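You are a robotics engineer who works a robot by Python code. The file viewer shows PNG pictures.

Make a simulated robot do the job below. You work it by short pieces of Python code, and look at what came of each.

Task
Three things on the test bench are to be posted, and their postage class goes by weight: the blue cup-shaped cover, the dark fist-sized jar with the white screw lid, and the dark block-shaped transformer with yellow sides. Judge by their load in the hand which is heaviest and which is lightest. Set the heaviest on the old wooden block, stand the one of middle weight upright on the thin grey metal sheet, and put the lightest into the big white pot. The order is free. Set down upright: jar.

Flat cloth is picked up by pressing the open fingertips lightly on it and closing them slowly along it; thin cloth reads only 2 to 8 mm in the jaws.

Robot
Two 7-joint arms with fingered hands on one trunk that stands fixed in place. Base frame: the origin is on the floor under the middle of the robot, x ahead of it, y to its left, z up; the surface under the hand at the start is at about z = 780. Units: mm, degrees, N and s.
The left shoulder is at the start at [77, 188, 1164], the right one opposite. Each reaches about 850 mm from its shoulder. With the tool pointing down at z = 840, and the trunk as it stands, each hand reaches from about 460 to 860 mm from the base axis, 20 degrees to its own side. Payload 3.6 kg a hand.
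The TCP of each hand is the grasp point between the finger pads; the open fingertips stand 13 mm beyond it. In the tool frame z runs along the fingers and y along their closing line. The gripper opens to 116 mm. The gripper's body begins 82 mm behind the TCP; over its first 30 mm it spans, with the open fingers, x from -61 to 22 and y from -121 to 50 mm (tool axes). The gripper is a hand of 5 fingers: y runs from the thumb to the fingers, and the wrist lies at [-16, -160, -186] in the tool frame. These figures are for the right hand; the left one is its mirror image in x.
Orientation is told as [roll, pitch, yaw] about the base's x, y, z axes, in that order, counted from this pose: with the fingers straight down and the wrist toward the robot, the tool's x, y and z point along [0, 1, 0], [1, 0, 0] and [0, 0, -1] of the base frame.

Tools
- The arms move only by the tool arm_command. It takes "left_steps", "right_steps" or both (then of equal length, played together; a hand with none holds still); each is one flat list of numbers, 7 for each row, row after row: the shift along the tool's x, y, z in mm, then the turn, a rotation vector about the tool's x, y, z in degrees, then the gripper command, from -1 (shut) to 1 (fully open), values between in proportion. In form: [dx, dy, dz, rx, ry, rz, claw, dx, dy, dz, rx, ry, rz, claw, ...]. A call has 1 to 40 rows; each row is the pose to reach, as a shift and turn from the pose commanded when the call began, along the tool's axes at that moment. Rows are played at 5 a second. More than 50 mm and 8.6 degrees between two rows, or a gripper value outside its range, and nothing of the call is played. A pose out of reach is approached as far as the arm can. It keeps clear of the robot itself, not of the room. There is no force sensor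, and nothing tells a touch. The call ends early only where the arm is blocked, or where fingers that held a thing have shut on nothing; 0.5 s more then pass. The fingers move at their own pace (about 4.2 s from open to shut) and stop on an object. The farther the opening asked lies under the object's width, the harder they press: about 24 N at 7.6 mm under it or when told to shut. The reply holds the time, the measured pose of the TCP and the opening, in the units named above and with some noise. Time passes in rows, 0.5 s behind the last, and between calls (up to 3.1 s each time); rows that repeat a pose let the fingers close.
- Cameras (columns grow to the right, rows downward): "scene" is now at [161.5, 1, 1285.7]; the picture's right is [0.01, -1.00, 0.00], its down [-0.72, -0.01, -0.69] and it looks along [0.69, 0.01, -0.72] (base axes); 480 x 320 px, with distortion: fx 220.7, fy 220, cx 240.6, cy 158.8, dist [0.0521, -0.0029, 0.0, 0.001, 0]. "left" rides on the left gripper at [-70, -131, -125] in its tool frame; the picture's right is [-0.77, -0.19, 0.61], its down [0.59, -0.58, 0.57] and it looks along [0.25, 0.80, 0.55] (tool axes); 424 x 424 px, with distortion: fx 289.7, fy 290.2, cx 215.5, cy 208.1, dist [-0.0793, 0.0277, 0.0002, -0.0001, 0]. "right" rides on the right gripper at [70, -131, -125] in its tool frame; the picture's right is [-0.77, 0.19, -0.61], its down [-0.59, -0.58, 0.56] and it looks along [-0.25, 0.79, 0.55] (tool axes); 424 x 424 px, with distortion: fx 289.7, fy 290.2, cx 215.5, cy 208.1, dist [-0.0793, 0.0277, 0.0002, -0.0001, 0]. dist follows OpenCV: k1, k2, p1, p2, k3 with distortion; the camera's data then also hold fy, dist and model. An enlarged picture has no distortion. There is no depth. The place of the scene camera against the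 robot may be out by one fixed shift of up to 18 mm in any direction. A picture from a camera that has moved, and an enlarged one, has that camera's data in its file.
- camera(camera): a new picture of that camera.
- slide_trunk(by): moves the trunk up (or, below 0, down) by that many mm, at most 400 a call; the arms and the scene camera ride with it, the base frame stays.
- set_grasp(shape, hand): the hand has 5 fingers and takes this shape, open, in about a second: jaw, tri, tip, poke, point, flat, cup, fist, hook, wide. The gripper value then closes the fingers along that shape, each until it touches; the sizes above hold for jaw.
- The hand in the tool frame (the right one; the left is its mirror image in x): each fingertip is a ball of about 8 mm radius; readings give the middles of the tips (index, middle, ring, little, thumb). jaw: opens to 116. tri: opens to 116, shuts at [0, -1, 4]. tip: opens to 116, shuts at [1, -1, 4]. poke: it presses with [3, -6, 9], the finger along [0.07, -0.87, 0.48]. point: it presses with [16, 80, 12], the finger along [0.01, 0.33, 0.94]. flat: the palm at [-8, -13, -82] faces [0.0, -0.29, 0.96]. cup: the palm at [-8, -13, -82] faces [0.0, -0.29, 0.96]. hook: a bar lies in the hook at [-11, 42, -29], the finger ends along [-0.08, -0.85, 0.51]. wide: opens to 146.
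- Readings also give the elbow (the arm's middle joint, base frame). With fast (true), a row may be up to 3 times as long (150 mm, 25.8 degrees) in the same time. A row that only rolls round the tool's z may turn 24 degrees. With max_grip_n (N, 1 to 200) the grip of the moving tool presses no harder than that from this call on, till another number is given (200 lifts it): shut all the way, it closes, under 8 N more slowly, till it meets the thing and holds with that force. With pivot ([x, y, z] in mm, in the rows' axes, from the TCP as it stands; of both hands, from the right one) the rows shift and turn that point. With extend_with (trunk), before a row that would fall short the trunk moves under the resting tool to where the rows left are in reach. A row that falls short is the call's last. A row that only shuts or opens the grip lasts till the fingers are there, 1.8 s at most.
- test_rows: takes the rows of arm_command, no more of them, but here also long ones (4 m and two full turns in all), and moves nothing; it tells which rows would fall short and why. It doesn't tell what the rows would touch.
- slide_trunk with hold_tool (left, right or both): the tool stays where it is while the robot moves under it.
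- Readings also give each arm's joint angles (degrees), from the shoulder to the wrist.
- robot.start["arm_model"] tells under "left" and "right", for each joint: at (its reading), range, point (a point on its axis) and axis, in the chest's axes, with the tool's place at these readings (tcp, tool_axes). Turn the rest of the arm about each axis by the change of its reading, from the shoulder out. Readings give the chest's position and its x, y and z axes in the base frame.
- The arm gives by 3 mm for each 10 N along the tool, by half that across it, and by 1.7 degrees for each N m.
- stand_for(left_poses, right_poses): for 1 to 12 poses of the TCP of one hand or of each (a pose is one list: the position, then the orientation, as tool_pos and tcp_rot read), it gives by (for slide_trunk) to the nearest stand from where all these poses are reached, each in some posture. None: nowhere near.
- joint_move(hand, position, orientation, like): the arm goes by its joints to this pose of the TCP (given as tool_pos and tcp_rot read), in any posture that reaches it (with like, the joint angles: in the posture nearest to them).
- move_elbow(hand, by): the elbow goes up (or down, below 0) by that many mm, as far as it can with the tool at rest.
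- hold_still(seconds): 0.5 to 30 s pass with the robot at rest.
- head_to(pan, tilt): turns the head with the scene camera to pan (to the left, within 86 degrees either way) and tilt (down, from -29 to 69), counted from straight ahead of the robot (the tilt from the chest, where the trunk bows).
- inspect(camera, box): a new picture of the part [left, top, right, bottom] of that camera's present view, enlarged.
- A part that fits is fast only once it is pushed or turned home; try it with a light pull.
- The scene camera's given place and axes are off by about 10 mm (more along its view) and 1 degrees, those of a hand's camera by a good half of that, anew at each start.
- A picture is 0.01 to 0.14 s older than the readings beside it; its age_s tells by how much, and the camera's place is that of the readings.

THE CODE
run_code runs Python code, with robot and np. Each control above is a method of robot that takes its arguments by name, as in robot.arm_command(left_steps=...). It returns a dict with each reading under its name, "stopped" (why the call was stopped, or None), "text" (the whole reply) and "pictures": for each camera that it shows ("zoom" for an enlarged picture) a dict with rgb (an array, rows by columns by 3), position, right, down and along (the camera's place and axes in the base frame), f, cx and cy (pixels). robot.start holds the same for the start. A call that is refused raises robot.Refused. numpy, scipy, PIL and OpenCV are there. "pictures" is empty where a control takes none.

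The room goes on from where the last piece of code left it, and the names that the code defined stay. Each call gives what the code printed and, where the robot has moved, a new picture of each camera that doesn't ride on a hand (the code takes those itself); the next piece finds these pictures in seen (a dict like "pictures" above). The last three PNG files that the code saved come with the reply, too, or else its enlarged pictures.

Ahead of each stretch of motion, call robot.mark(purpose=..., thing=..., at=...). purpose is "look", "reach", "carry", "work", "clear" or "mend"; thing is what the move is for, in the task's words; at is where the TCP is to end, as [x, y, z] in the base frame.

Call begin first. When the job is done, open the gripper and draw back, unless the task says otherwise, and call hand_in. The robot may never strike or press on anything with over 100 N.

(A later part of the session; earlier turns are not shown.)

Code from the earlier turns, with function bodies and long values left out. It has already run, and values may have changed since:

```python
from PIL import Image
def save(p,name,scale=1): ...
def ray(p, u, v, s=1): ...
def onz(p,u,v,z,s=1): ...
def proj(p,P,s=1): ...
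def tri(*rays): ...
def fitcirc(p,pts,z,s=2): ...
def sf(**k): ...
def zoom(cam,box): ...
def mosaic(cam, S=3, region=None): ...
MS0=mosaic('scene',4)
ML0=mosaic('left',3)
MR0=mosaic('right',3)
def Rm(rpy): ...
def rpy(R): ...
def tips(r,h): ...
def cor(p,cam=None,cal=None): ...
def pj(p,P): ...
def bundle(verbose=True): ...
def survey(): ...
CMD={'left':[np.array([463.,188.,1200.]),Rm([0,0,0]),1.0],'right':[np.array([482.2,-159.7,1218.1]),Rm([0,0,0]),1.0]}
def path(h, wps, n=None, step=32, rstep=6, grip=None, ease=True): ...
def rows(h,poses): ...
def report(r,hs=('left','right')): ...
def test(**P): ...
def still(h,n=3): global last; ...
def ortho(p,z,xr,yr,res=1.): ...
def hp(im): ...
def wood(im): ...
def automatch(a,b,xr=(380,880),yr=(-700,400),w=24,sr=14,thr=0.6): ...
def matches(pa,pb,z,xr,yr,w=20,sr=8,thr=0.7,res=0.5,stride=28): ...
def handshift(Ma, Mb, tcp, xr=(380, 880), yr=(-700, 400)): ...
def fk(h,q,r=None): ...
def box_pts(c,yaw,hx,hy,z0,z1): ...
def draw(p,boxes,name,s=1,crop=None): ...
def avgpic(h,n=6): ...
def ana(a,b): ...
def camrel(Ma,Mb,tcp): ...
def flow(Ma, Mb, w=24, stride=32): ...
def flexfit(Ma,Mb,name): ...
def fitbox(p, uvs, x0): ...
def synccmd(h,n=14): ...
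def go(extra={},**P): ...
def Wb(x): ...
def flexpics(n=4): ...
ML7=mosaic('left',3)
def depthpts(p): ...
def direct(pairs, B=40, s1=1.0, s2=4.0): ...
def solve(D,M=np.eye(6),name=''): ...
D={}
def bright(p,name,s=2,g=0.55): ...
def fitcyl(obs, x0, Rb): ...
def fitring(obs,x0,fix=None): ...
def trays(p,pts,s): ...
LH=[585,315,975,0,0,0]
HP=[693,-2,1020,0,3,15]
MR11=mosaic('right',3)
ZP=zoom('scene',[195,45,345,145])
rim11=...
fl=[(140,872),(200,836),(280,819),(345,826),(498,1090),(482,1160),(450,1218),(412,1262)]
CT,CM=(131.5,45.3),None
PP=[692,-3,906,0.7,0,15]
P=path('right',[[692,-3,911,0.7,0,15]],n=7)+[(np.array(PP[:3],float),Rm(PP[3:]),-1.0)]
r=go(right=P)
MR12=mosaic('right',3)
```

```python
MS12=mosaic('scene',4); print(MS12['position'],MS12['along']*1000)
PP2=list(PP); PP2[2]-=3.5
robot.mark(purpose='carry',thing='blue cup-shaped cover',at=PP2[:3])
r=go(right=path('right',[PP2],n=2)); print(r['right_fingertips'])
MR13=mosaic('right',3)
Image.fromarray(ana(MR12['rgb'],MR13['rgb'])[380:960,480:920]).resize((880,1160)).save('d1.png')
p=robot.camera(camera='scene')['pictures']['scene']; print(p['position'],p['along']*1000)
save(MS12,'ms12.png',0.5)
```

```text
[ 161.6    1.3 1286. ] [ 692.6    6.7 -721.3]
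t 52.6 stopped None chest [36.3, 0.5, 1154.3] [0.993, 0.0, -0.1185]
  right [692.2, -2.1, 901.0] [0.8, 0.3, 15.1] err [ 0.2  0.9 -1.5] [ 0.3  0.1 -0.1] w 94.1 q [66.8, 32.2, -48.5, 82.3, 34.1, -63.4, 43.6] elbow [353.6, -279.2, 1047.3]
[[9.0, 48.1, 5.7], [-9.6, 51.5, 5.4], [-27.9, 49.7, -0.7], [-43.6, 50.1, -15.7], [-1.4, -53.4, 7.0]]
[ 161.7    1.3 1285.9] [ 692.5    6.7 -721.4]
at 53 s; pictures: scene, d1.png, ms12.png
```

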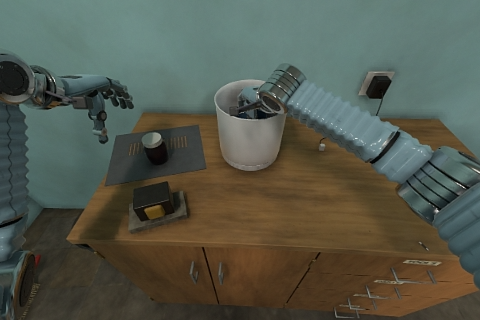

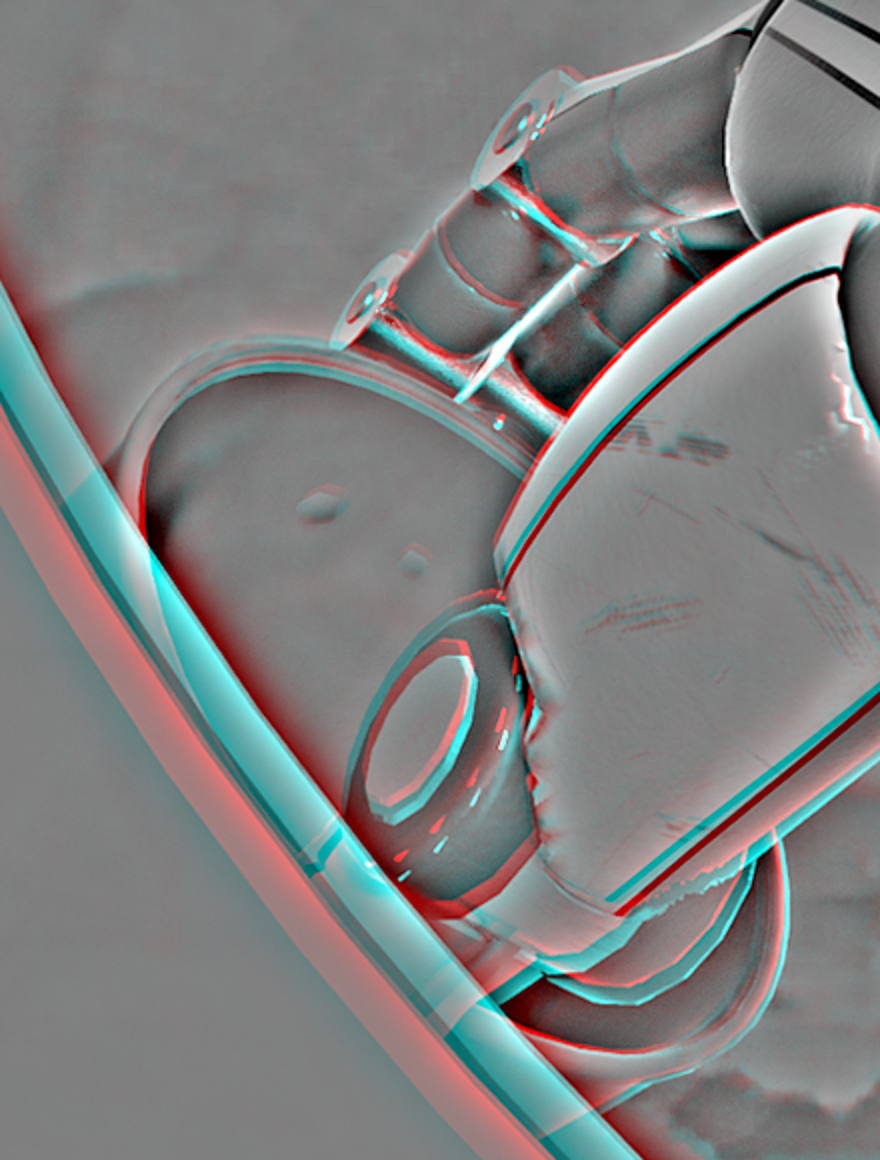

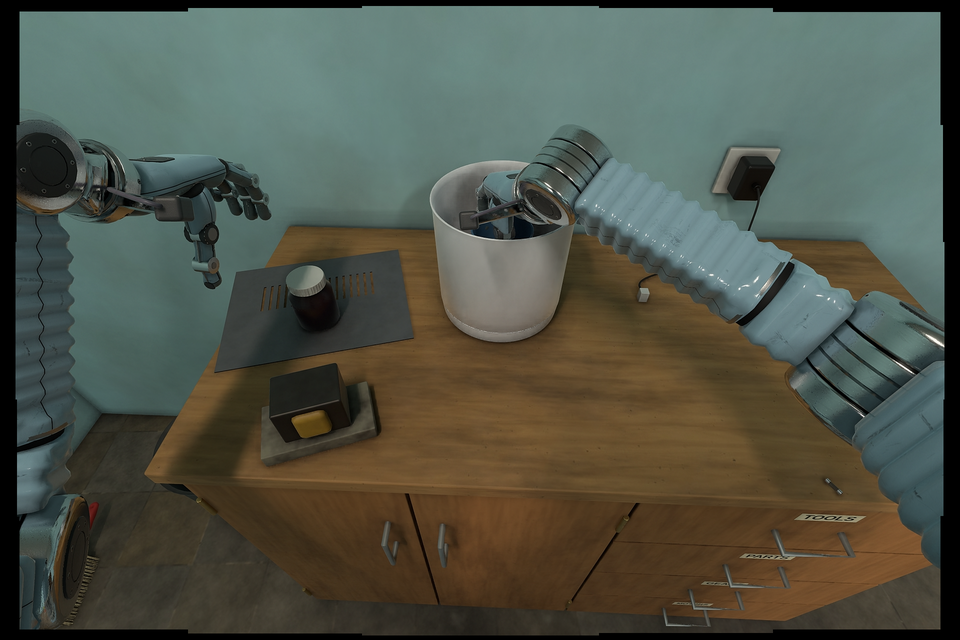

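```python
MS13=mosaic('scene',4)
EX=[[0,220,570,600],[0,400,210,1280],[900,230,1300,520],[1200,330,1480,660],[1400,440,1920,800],[1560,780,1920,1160]]
D['cov_low']=direct([(MS12,MS13,EX)]); solve(D['cov_low'],name='cover lowered')
save(MR13,'mr13.png')
```

```text
cover lowered          623 [-13.81 -39.07  -6.57   2.83  -1.26   0.17] +- [1.54 1.37 2.07 0.28 0.26 0.23]
at 53 s; pictures: mr13.png
```

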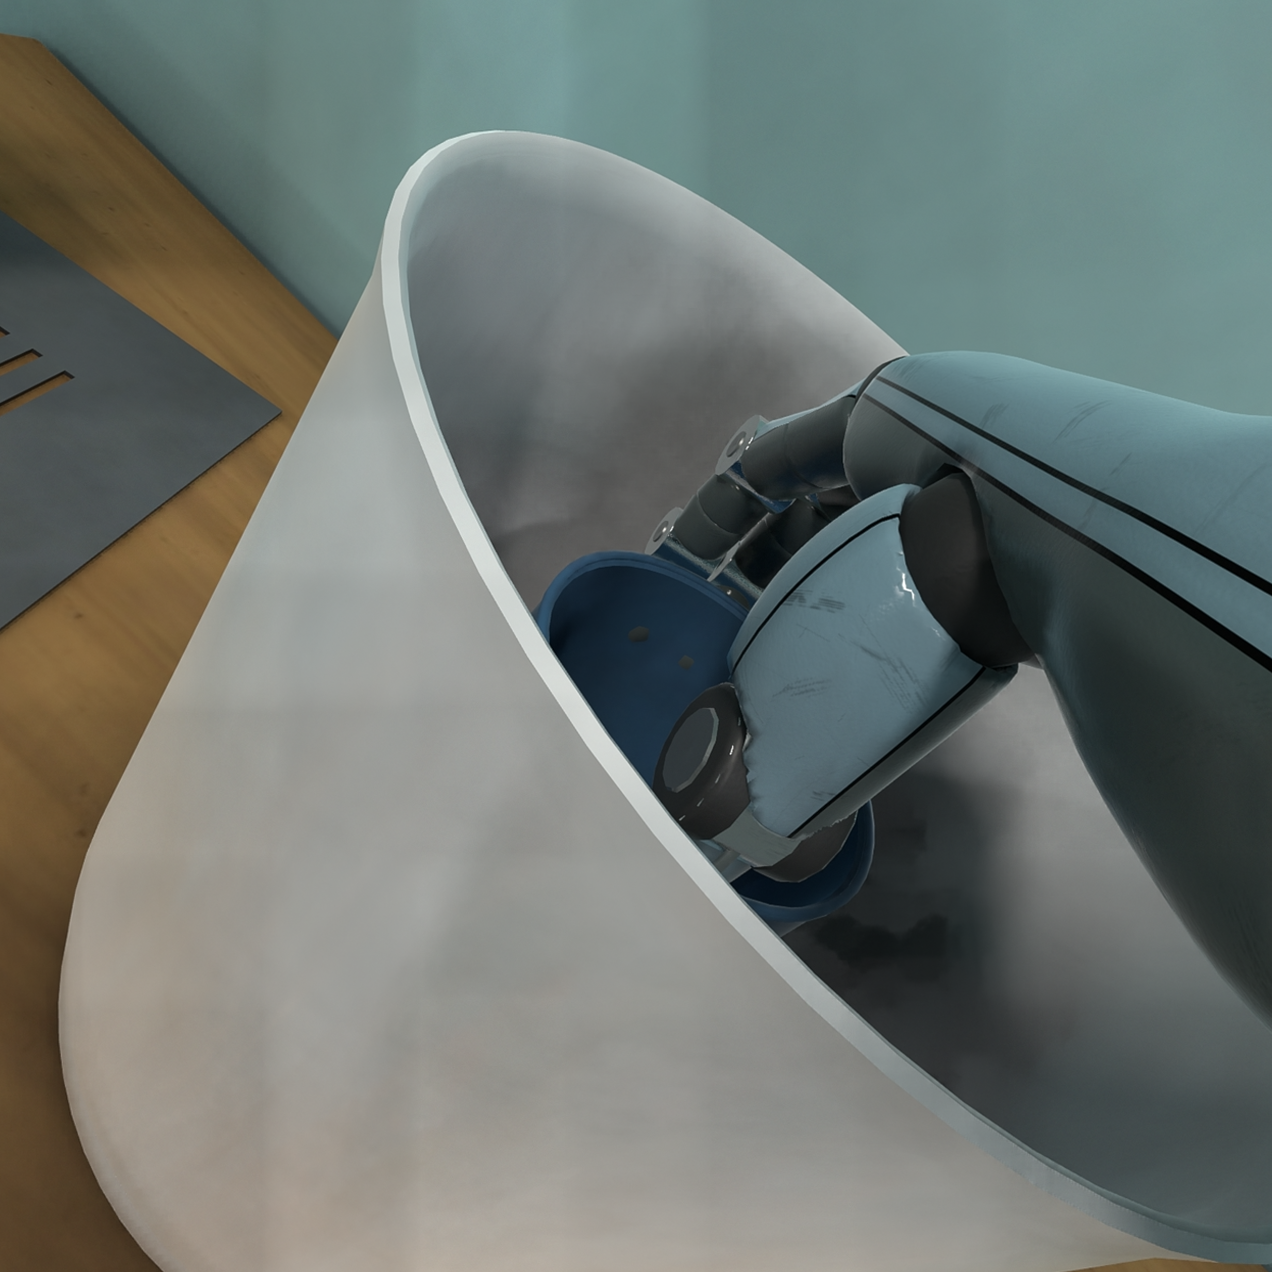

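```python
PP3=list(PP2); PP3[2]-=3
robot.mark(purpose='carry',thing='blue cup-shaped cover',at=PP3[:3])
r=go(right=path('right',[PP3],n=2))
robot.mark(purpose='clear',thing='blue cup-shaped cover',at=PP3[:3])
r=go(right=[(CMD['right'][0],CMD['right'][1],0.85)]); print(r['right_fingertips'])
```

```text
t 53.5 stopped None chest [36.2, 0.5, 1154.3] [0.993, 0.0, -0.1184]
  right [692.1, -2.9, 898.6] [0.8, 0.3, 15.1] err [ 0.1  0.1 -0.9] [ 0.3  0.1 -0.1] w 94.1 q [66.5, 32.3, -48.6, 82.3, 34.0, -63.1, 43.7] elbow [353.2, -276.8, 1045.4]
t 54.6 stopped None chest [36.2, 0.5, 1154.3] [0.993, 0.0, -0.1184]
  right [692.0, -2.8, 898.8] [0.8, 0.3, 15.1] err [ 0.   0.2 -0.7] [ 0.3  0.1 -0.1] w 103.2 q [66.5, 32.2, -48.6, 82.3, 34.0, -63.2, 43.7] elbow [353.2, -276.8, 1045.4]
[[8.8, 60.3, 4.7], [-10.1, 61.4, 5.7], [-27.9, 62.7, -0.7], [-43.3, 64.0, -17.9], [-0.4, -64.6, 4.1]]
at 55 s; pictures: scene
```

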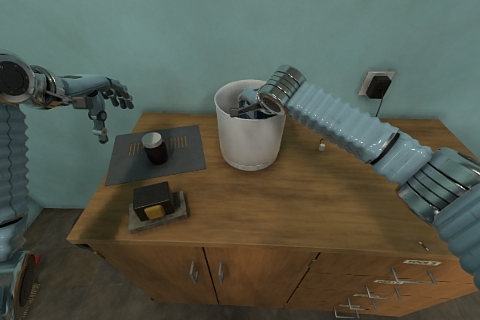

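```python
MS14=mosaic('scene',4); MR14=mosaic('right',3)
D['cov_off']=direct([(MS12,MS14,EX)]); solve(D['cov_off'],name='cover released')
solve(direct([(MS13,MS14,EX)]),name='cover released (2)')
save(MR14,'mr14.png')
```

```text
cover released         618 [-44.09 -26.32  37.07   2.86  -2.81   1.43] +- [1.25 1.21 1.99 0.23 0.34 0.32]
cover released (2)     626 [-30.04  13.34  43.58   0.02  -1.37   1.31] +- [1.18 1.31 1.6  0.22 0.23 0.19]
at 55 s; pictures: mr14.png
```

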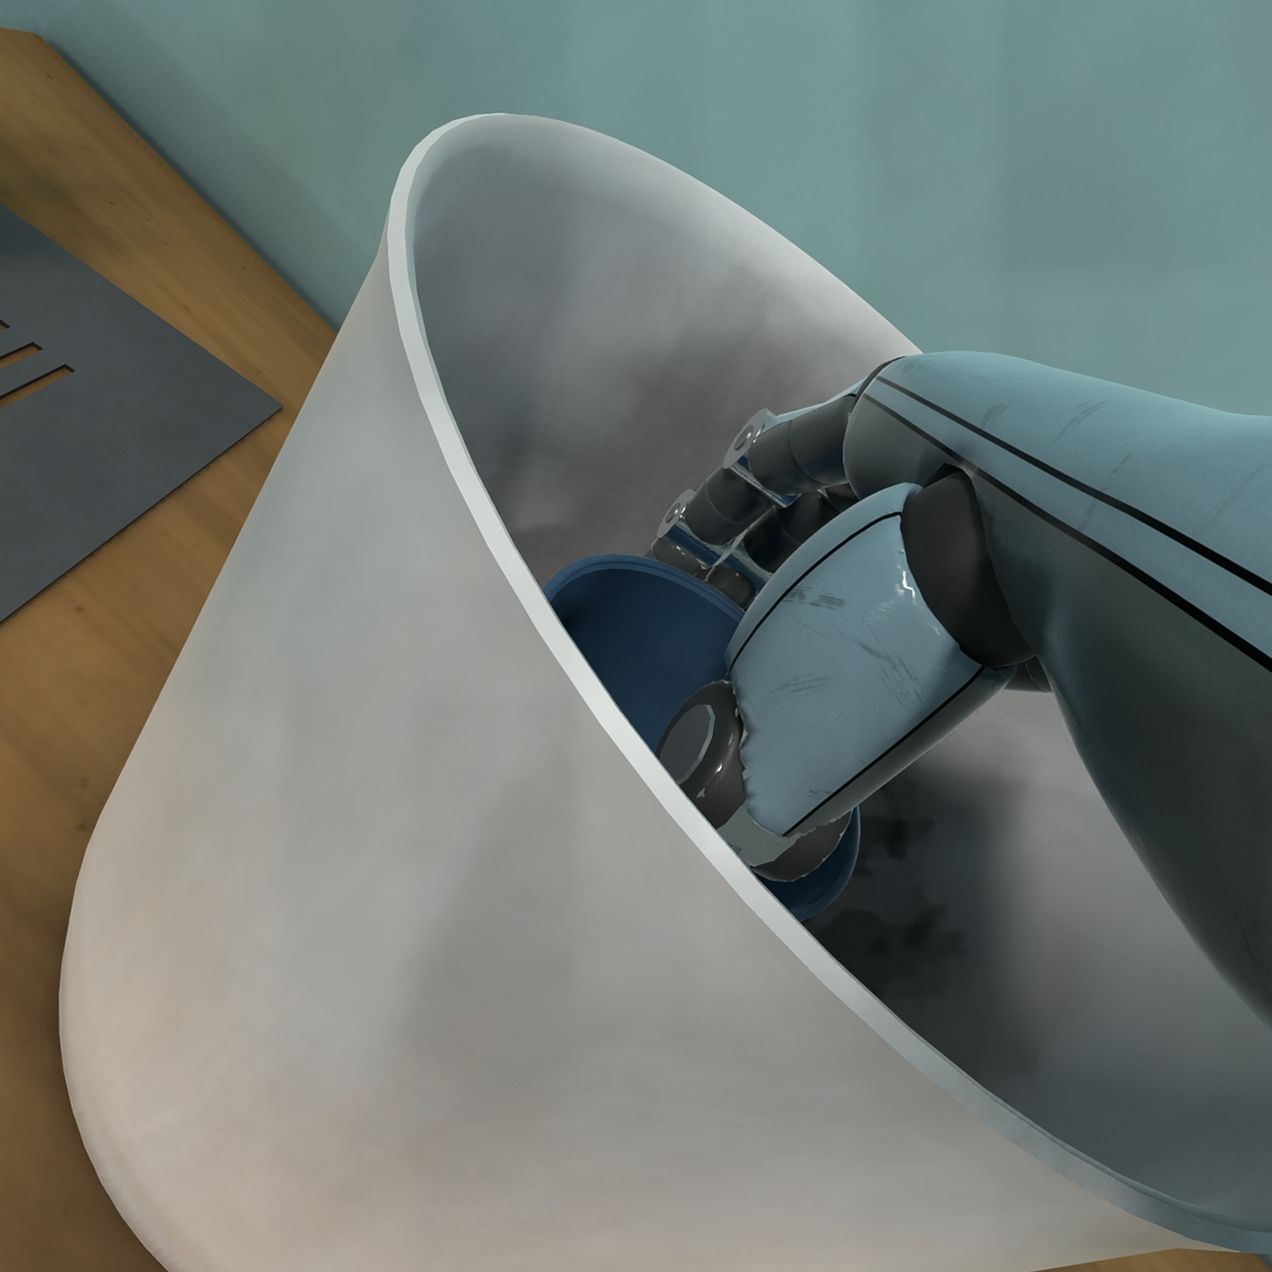

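```python
RE=[600,-190,1070,0,0,5]
robot.mark(purpose='clear',thing='blue cup-shaped cover',at=RE[:3])
P=path('right',[[691,-3,960,0.7,0,15],[690,-5,1030,0.3,0,14.5],[665,-70,1066,0,0,11],RE],n=14)
assert all(p[2]>1015 or np.linalg.norm(p[:2]-[691,-3])<3 for p,Q,g in P)
r=go(right=P)
MS15=mosaic('scene',4); save(MS15,'ms15.png')
bright(zoom('scene',[200,70,305,180]),'zs.png',2,0.8)
bright(zoom('scene',[95,115,215,240]),'zs2.png',2,0.8)
```

```text
t 58.0 stopped None chest [36.6, 0.3, 1155.8] [0.993, 0.0, -0.1179]
  right [600.0, -190.5, 1069.1] [-0.1, 0.1, 5.0] err [ 0.  -0.5 -0.9] [ 0.1 -0.1 -0. ] w 106.3 q [63.0, 64.5, -28.1, 113.1, 54.9, -84.3, 46.2] elbow [282.0, -421.7, 1126.6]
at 58 s; pictures: scene, ms15.png, zs.png, zs2.png
```

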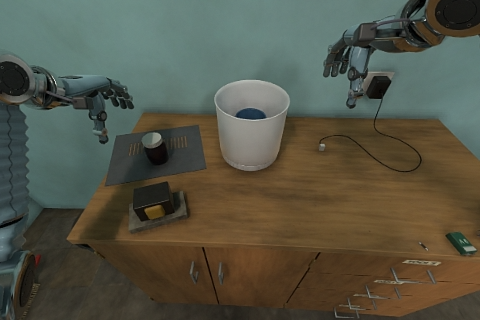

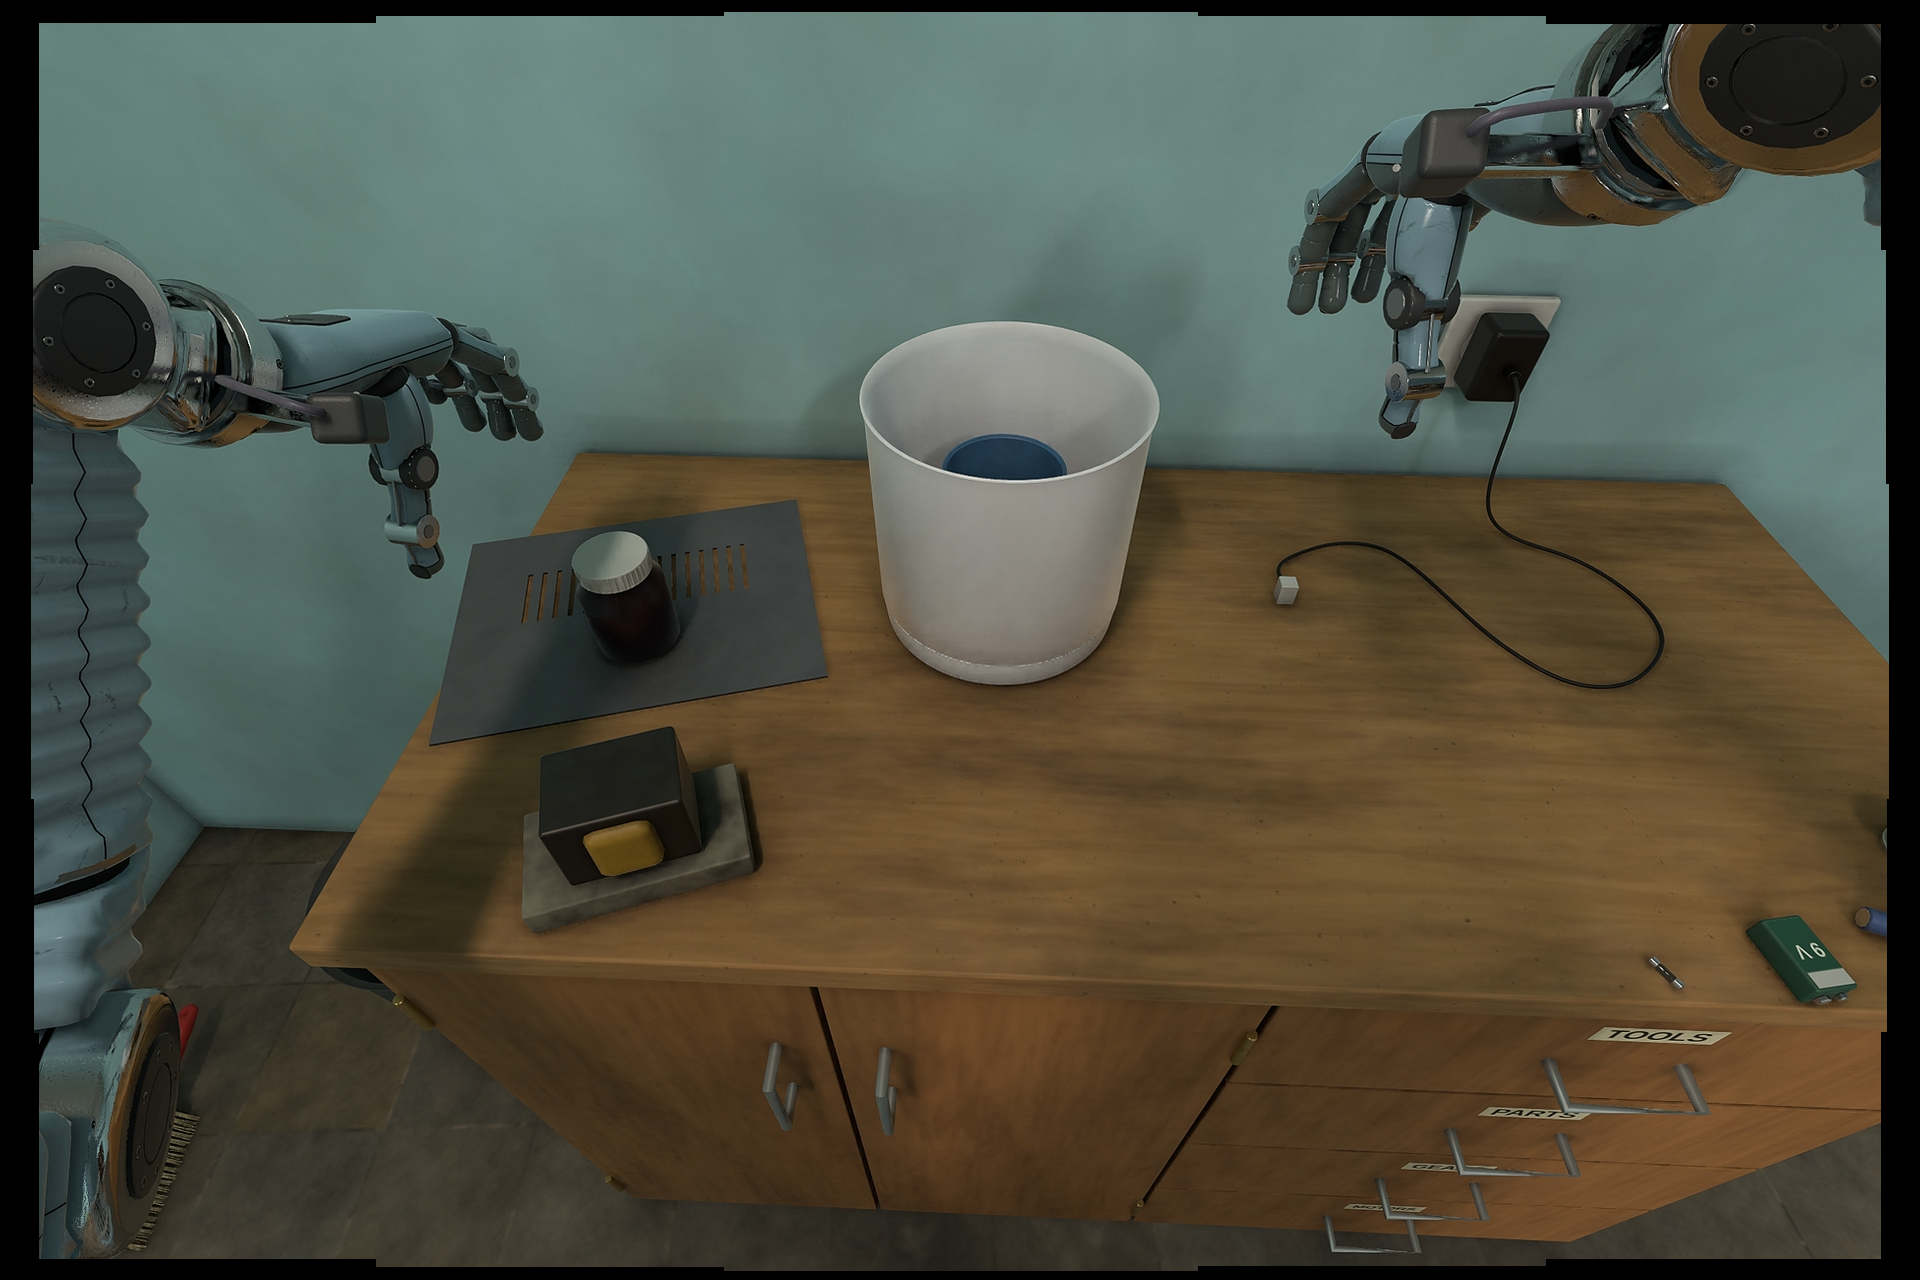

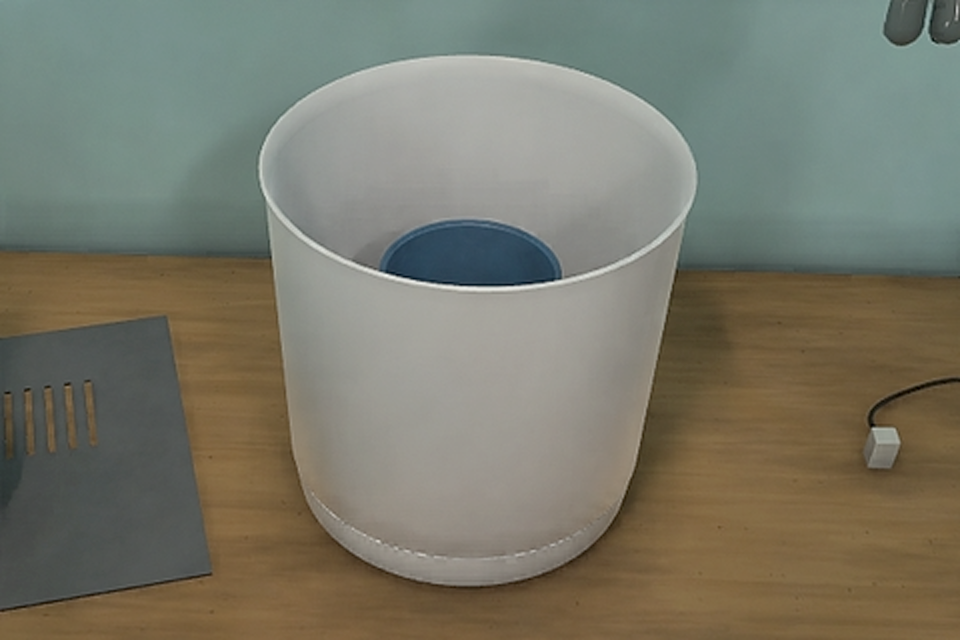

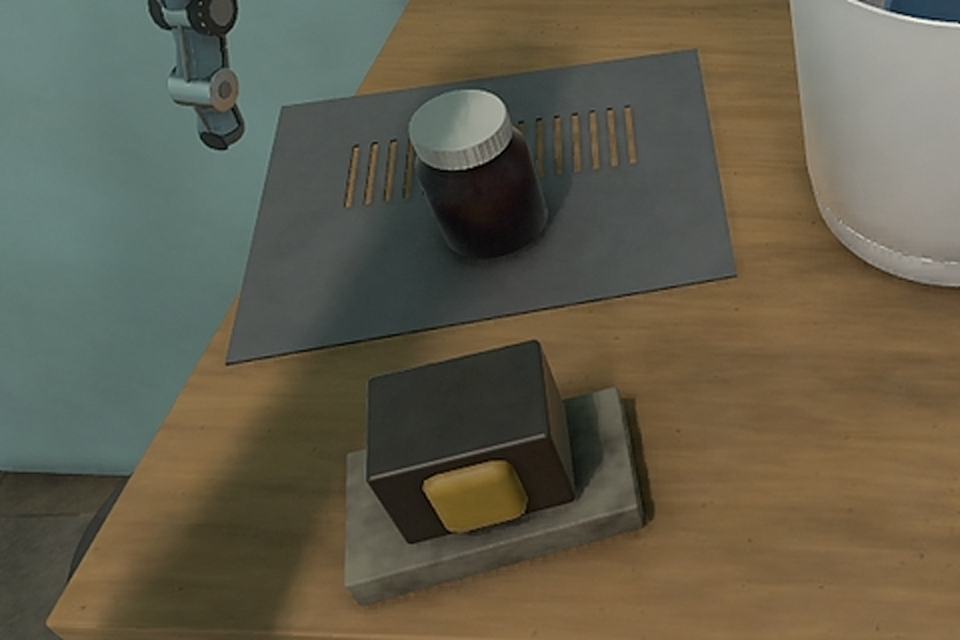

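Request:
hand_in()

```text
Handed in.
```

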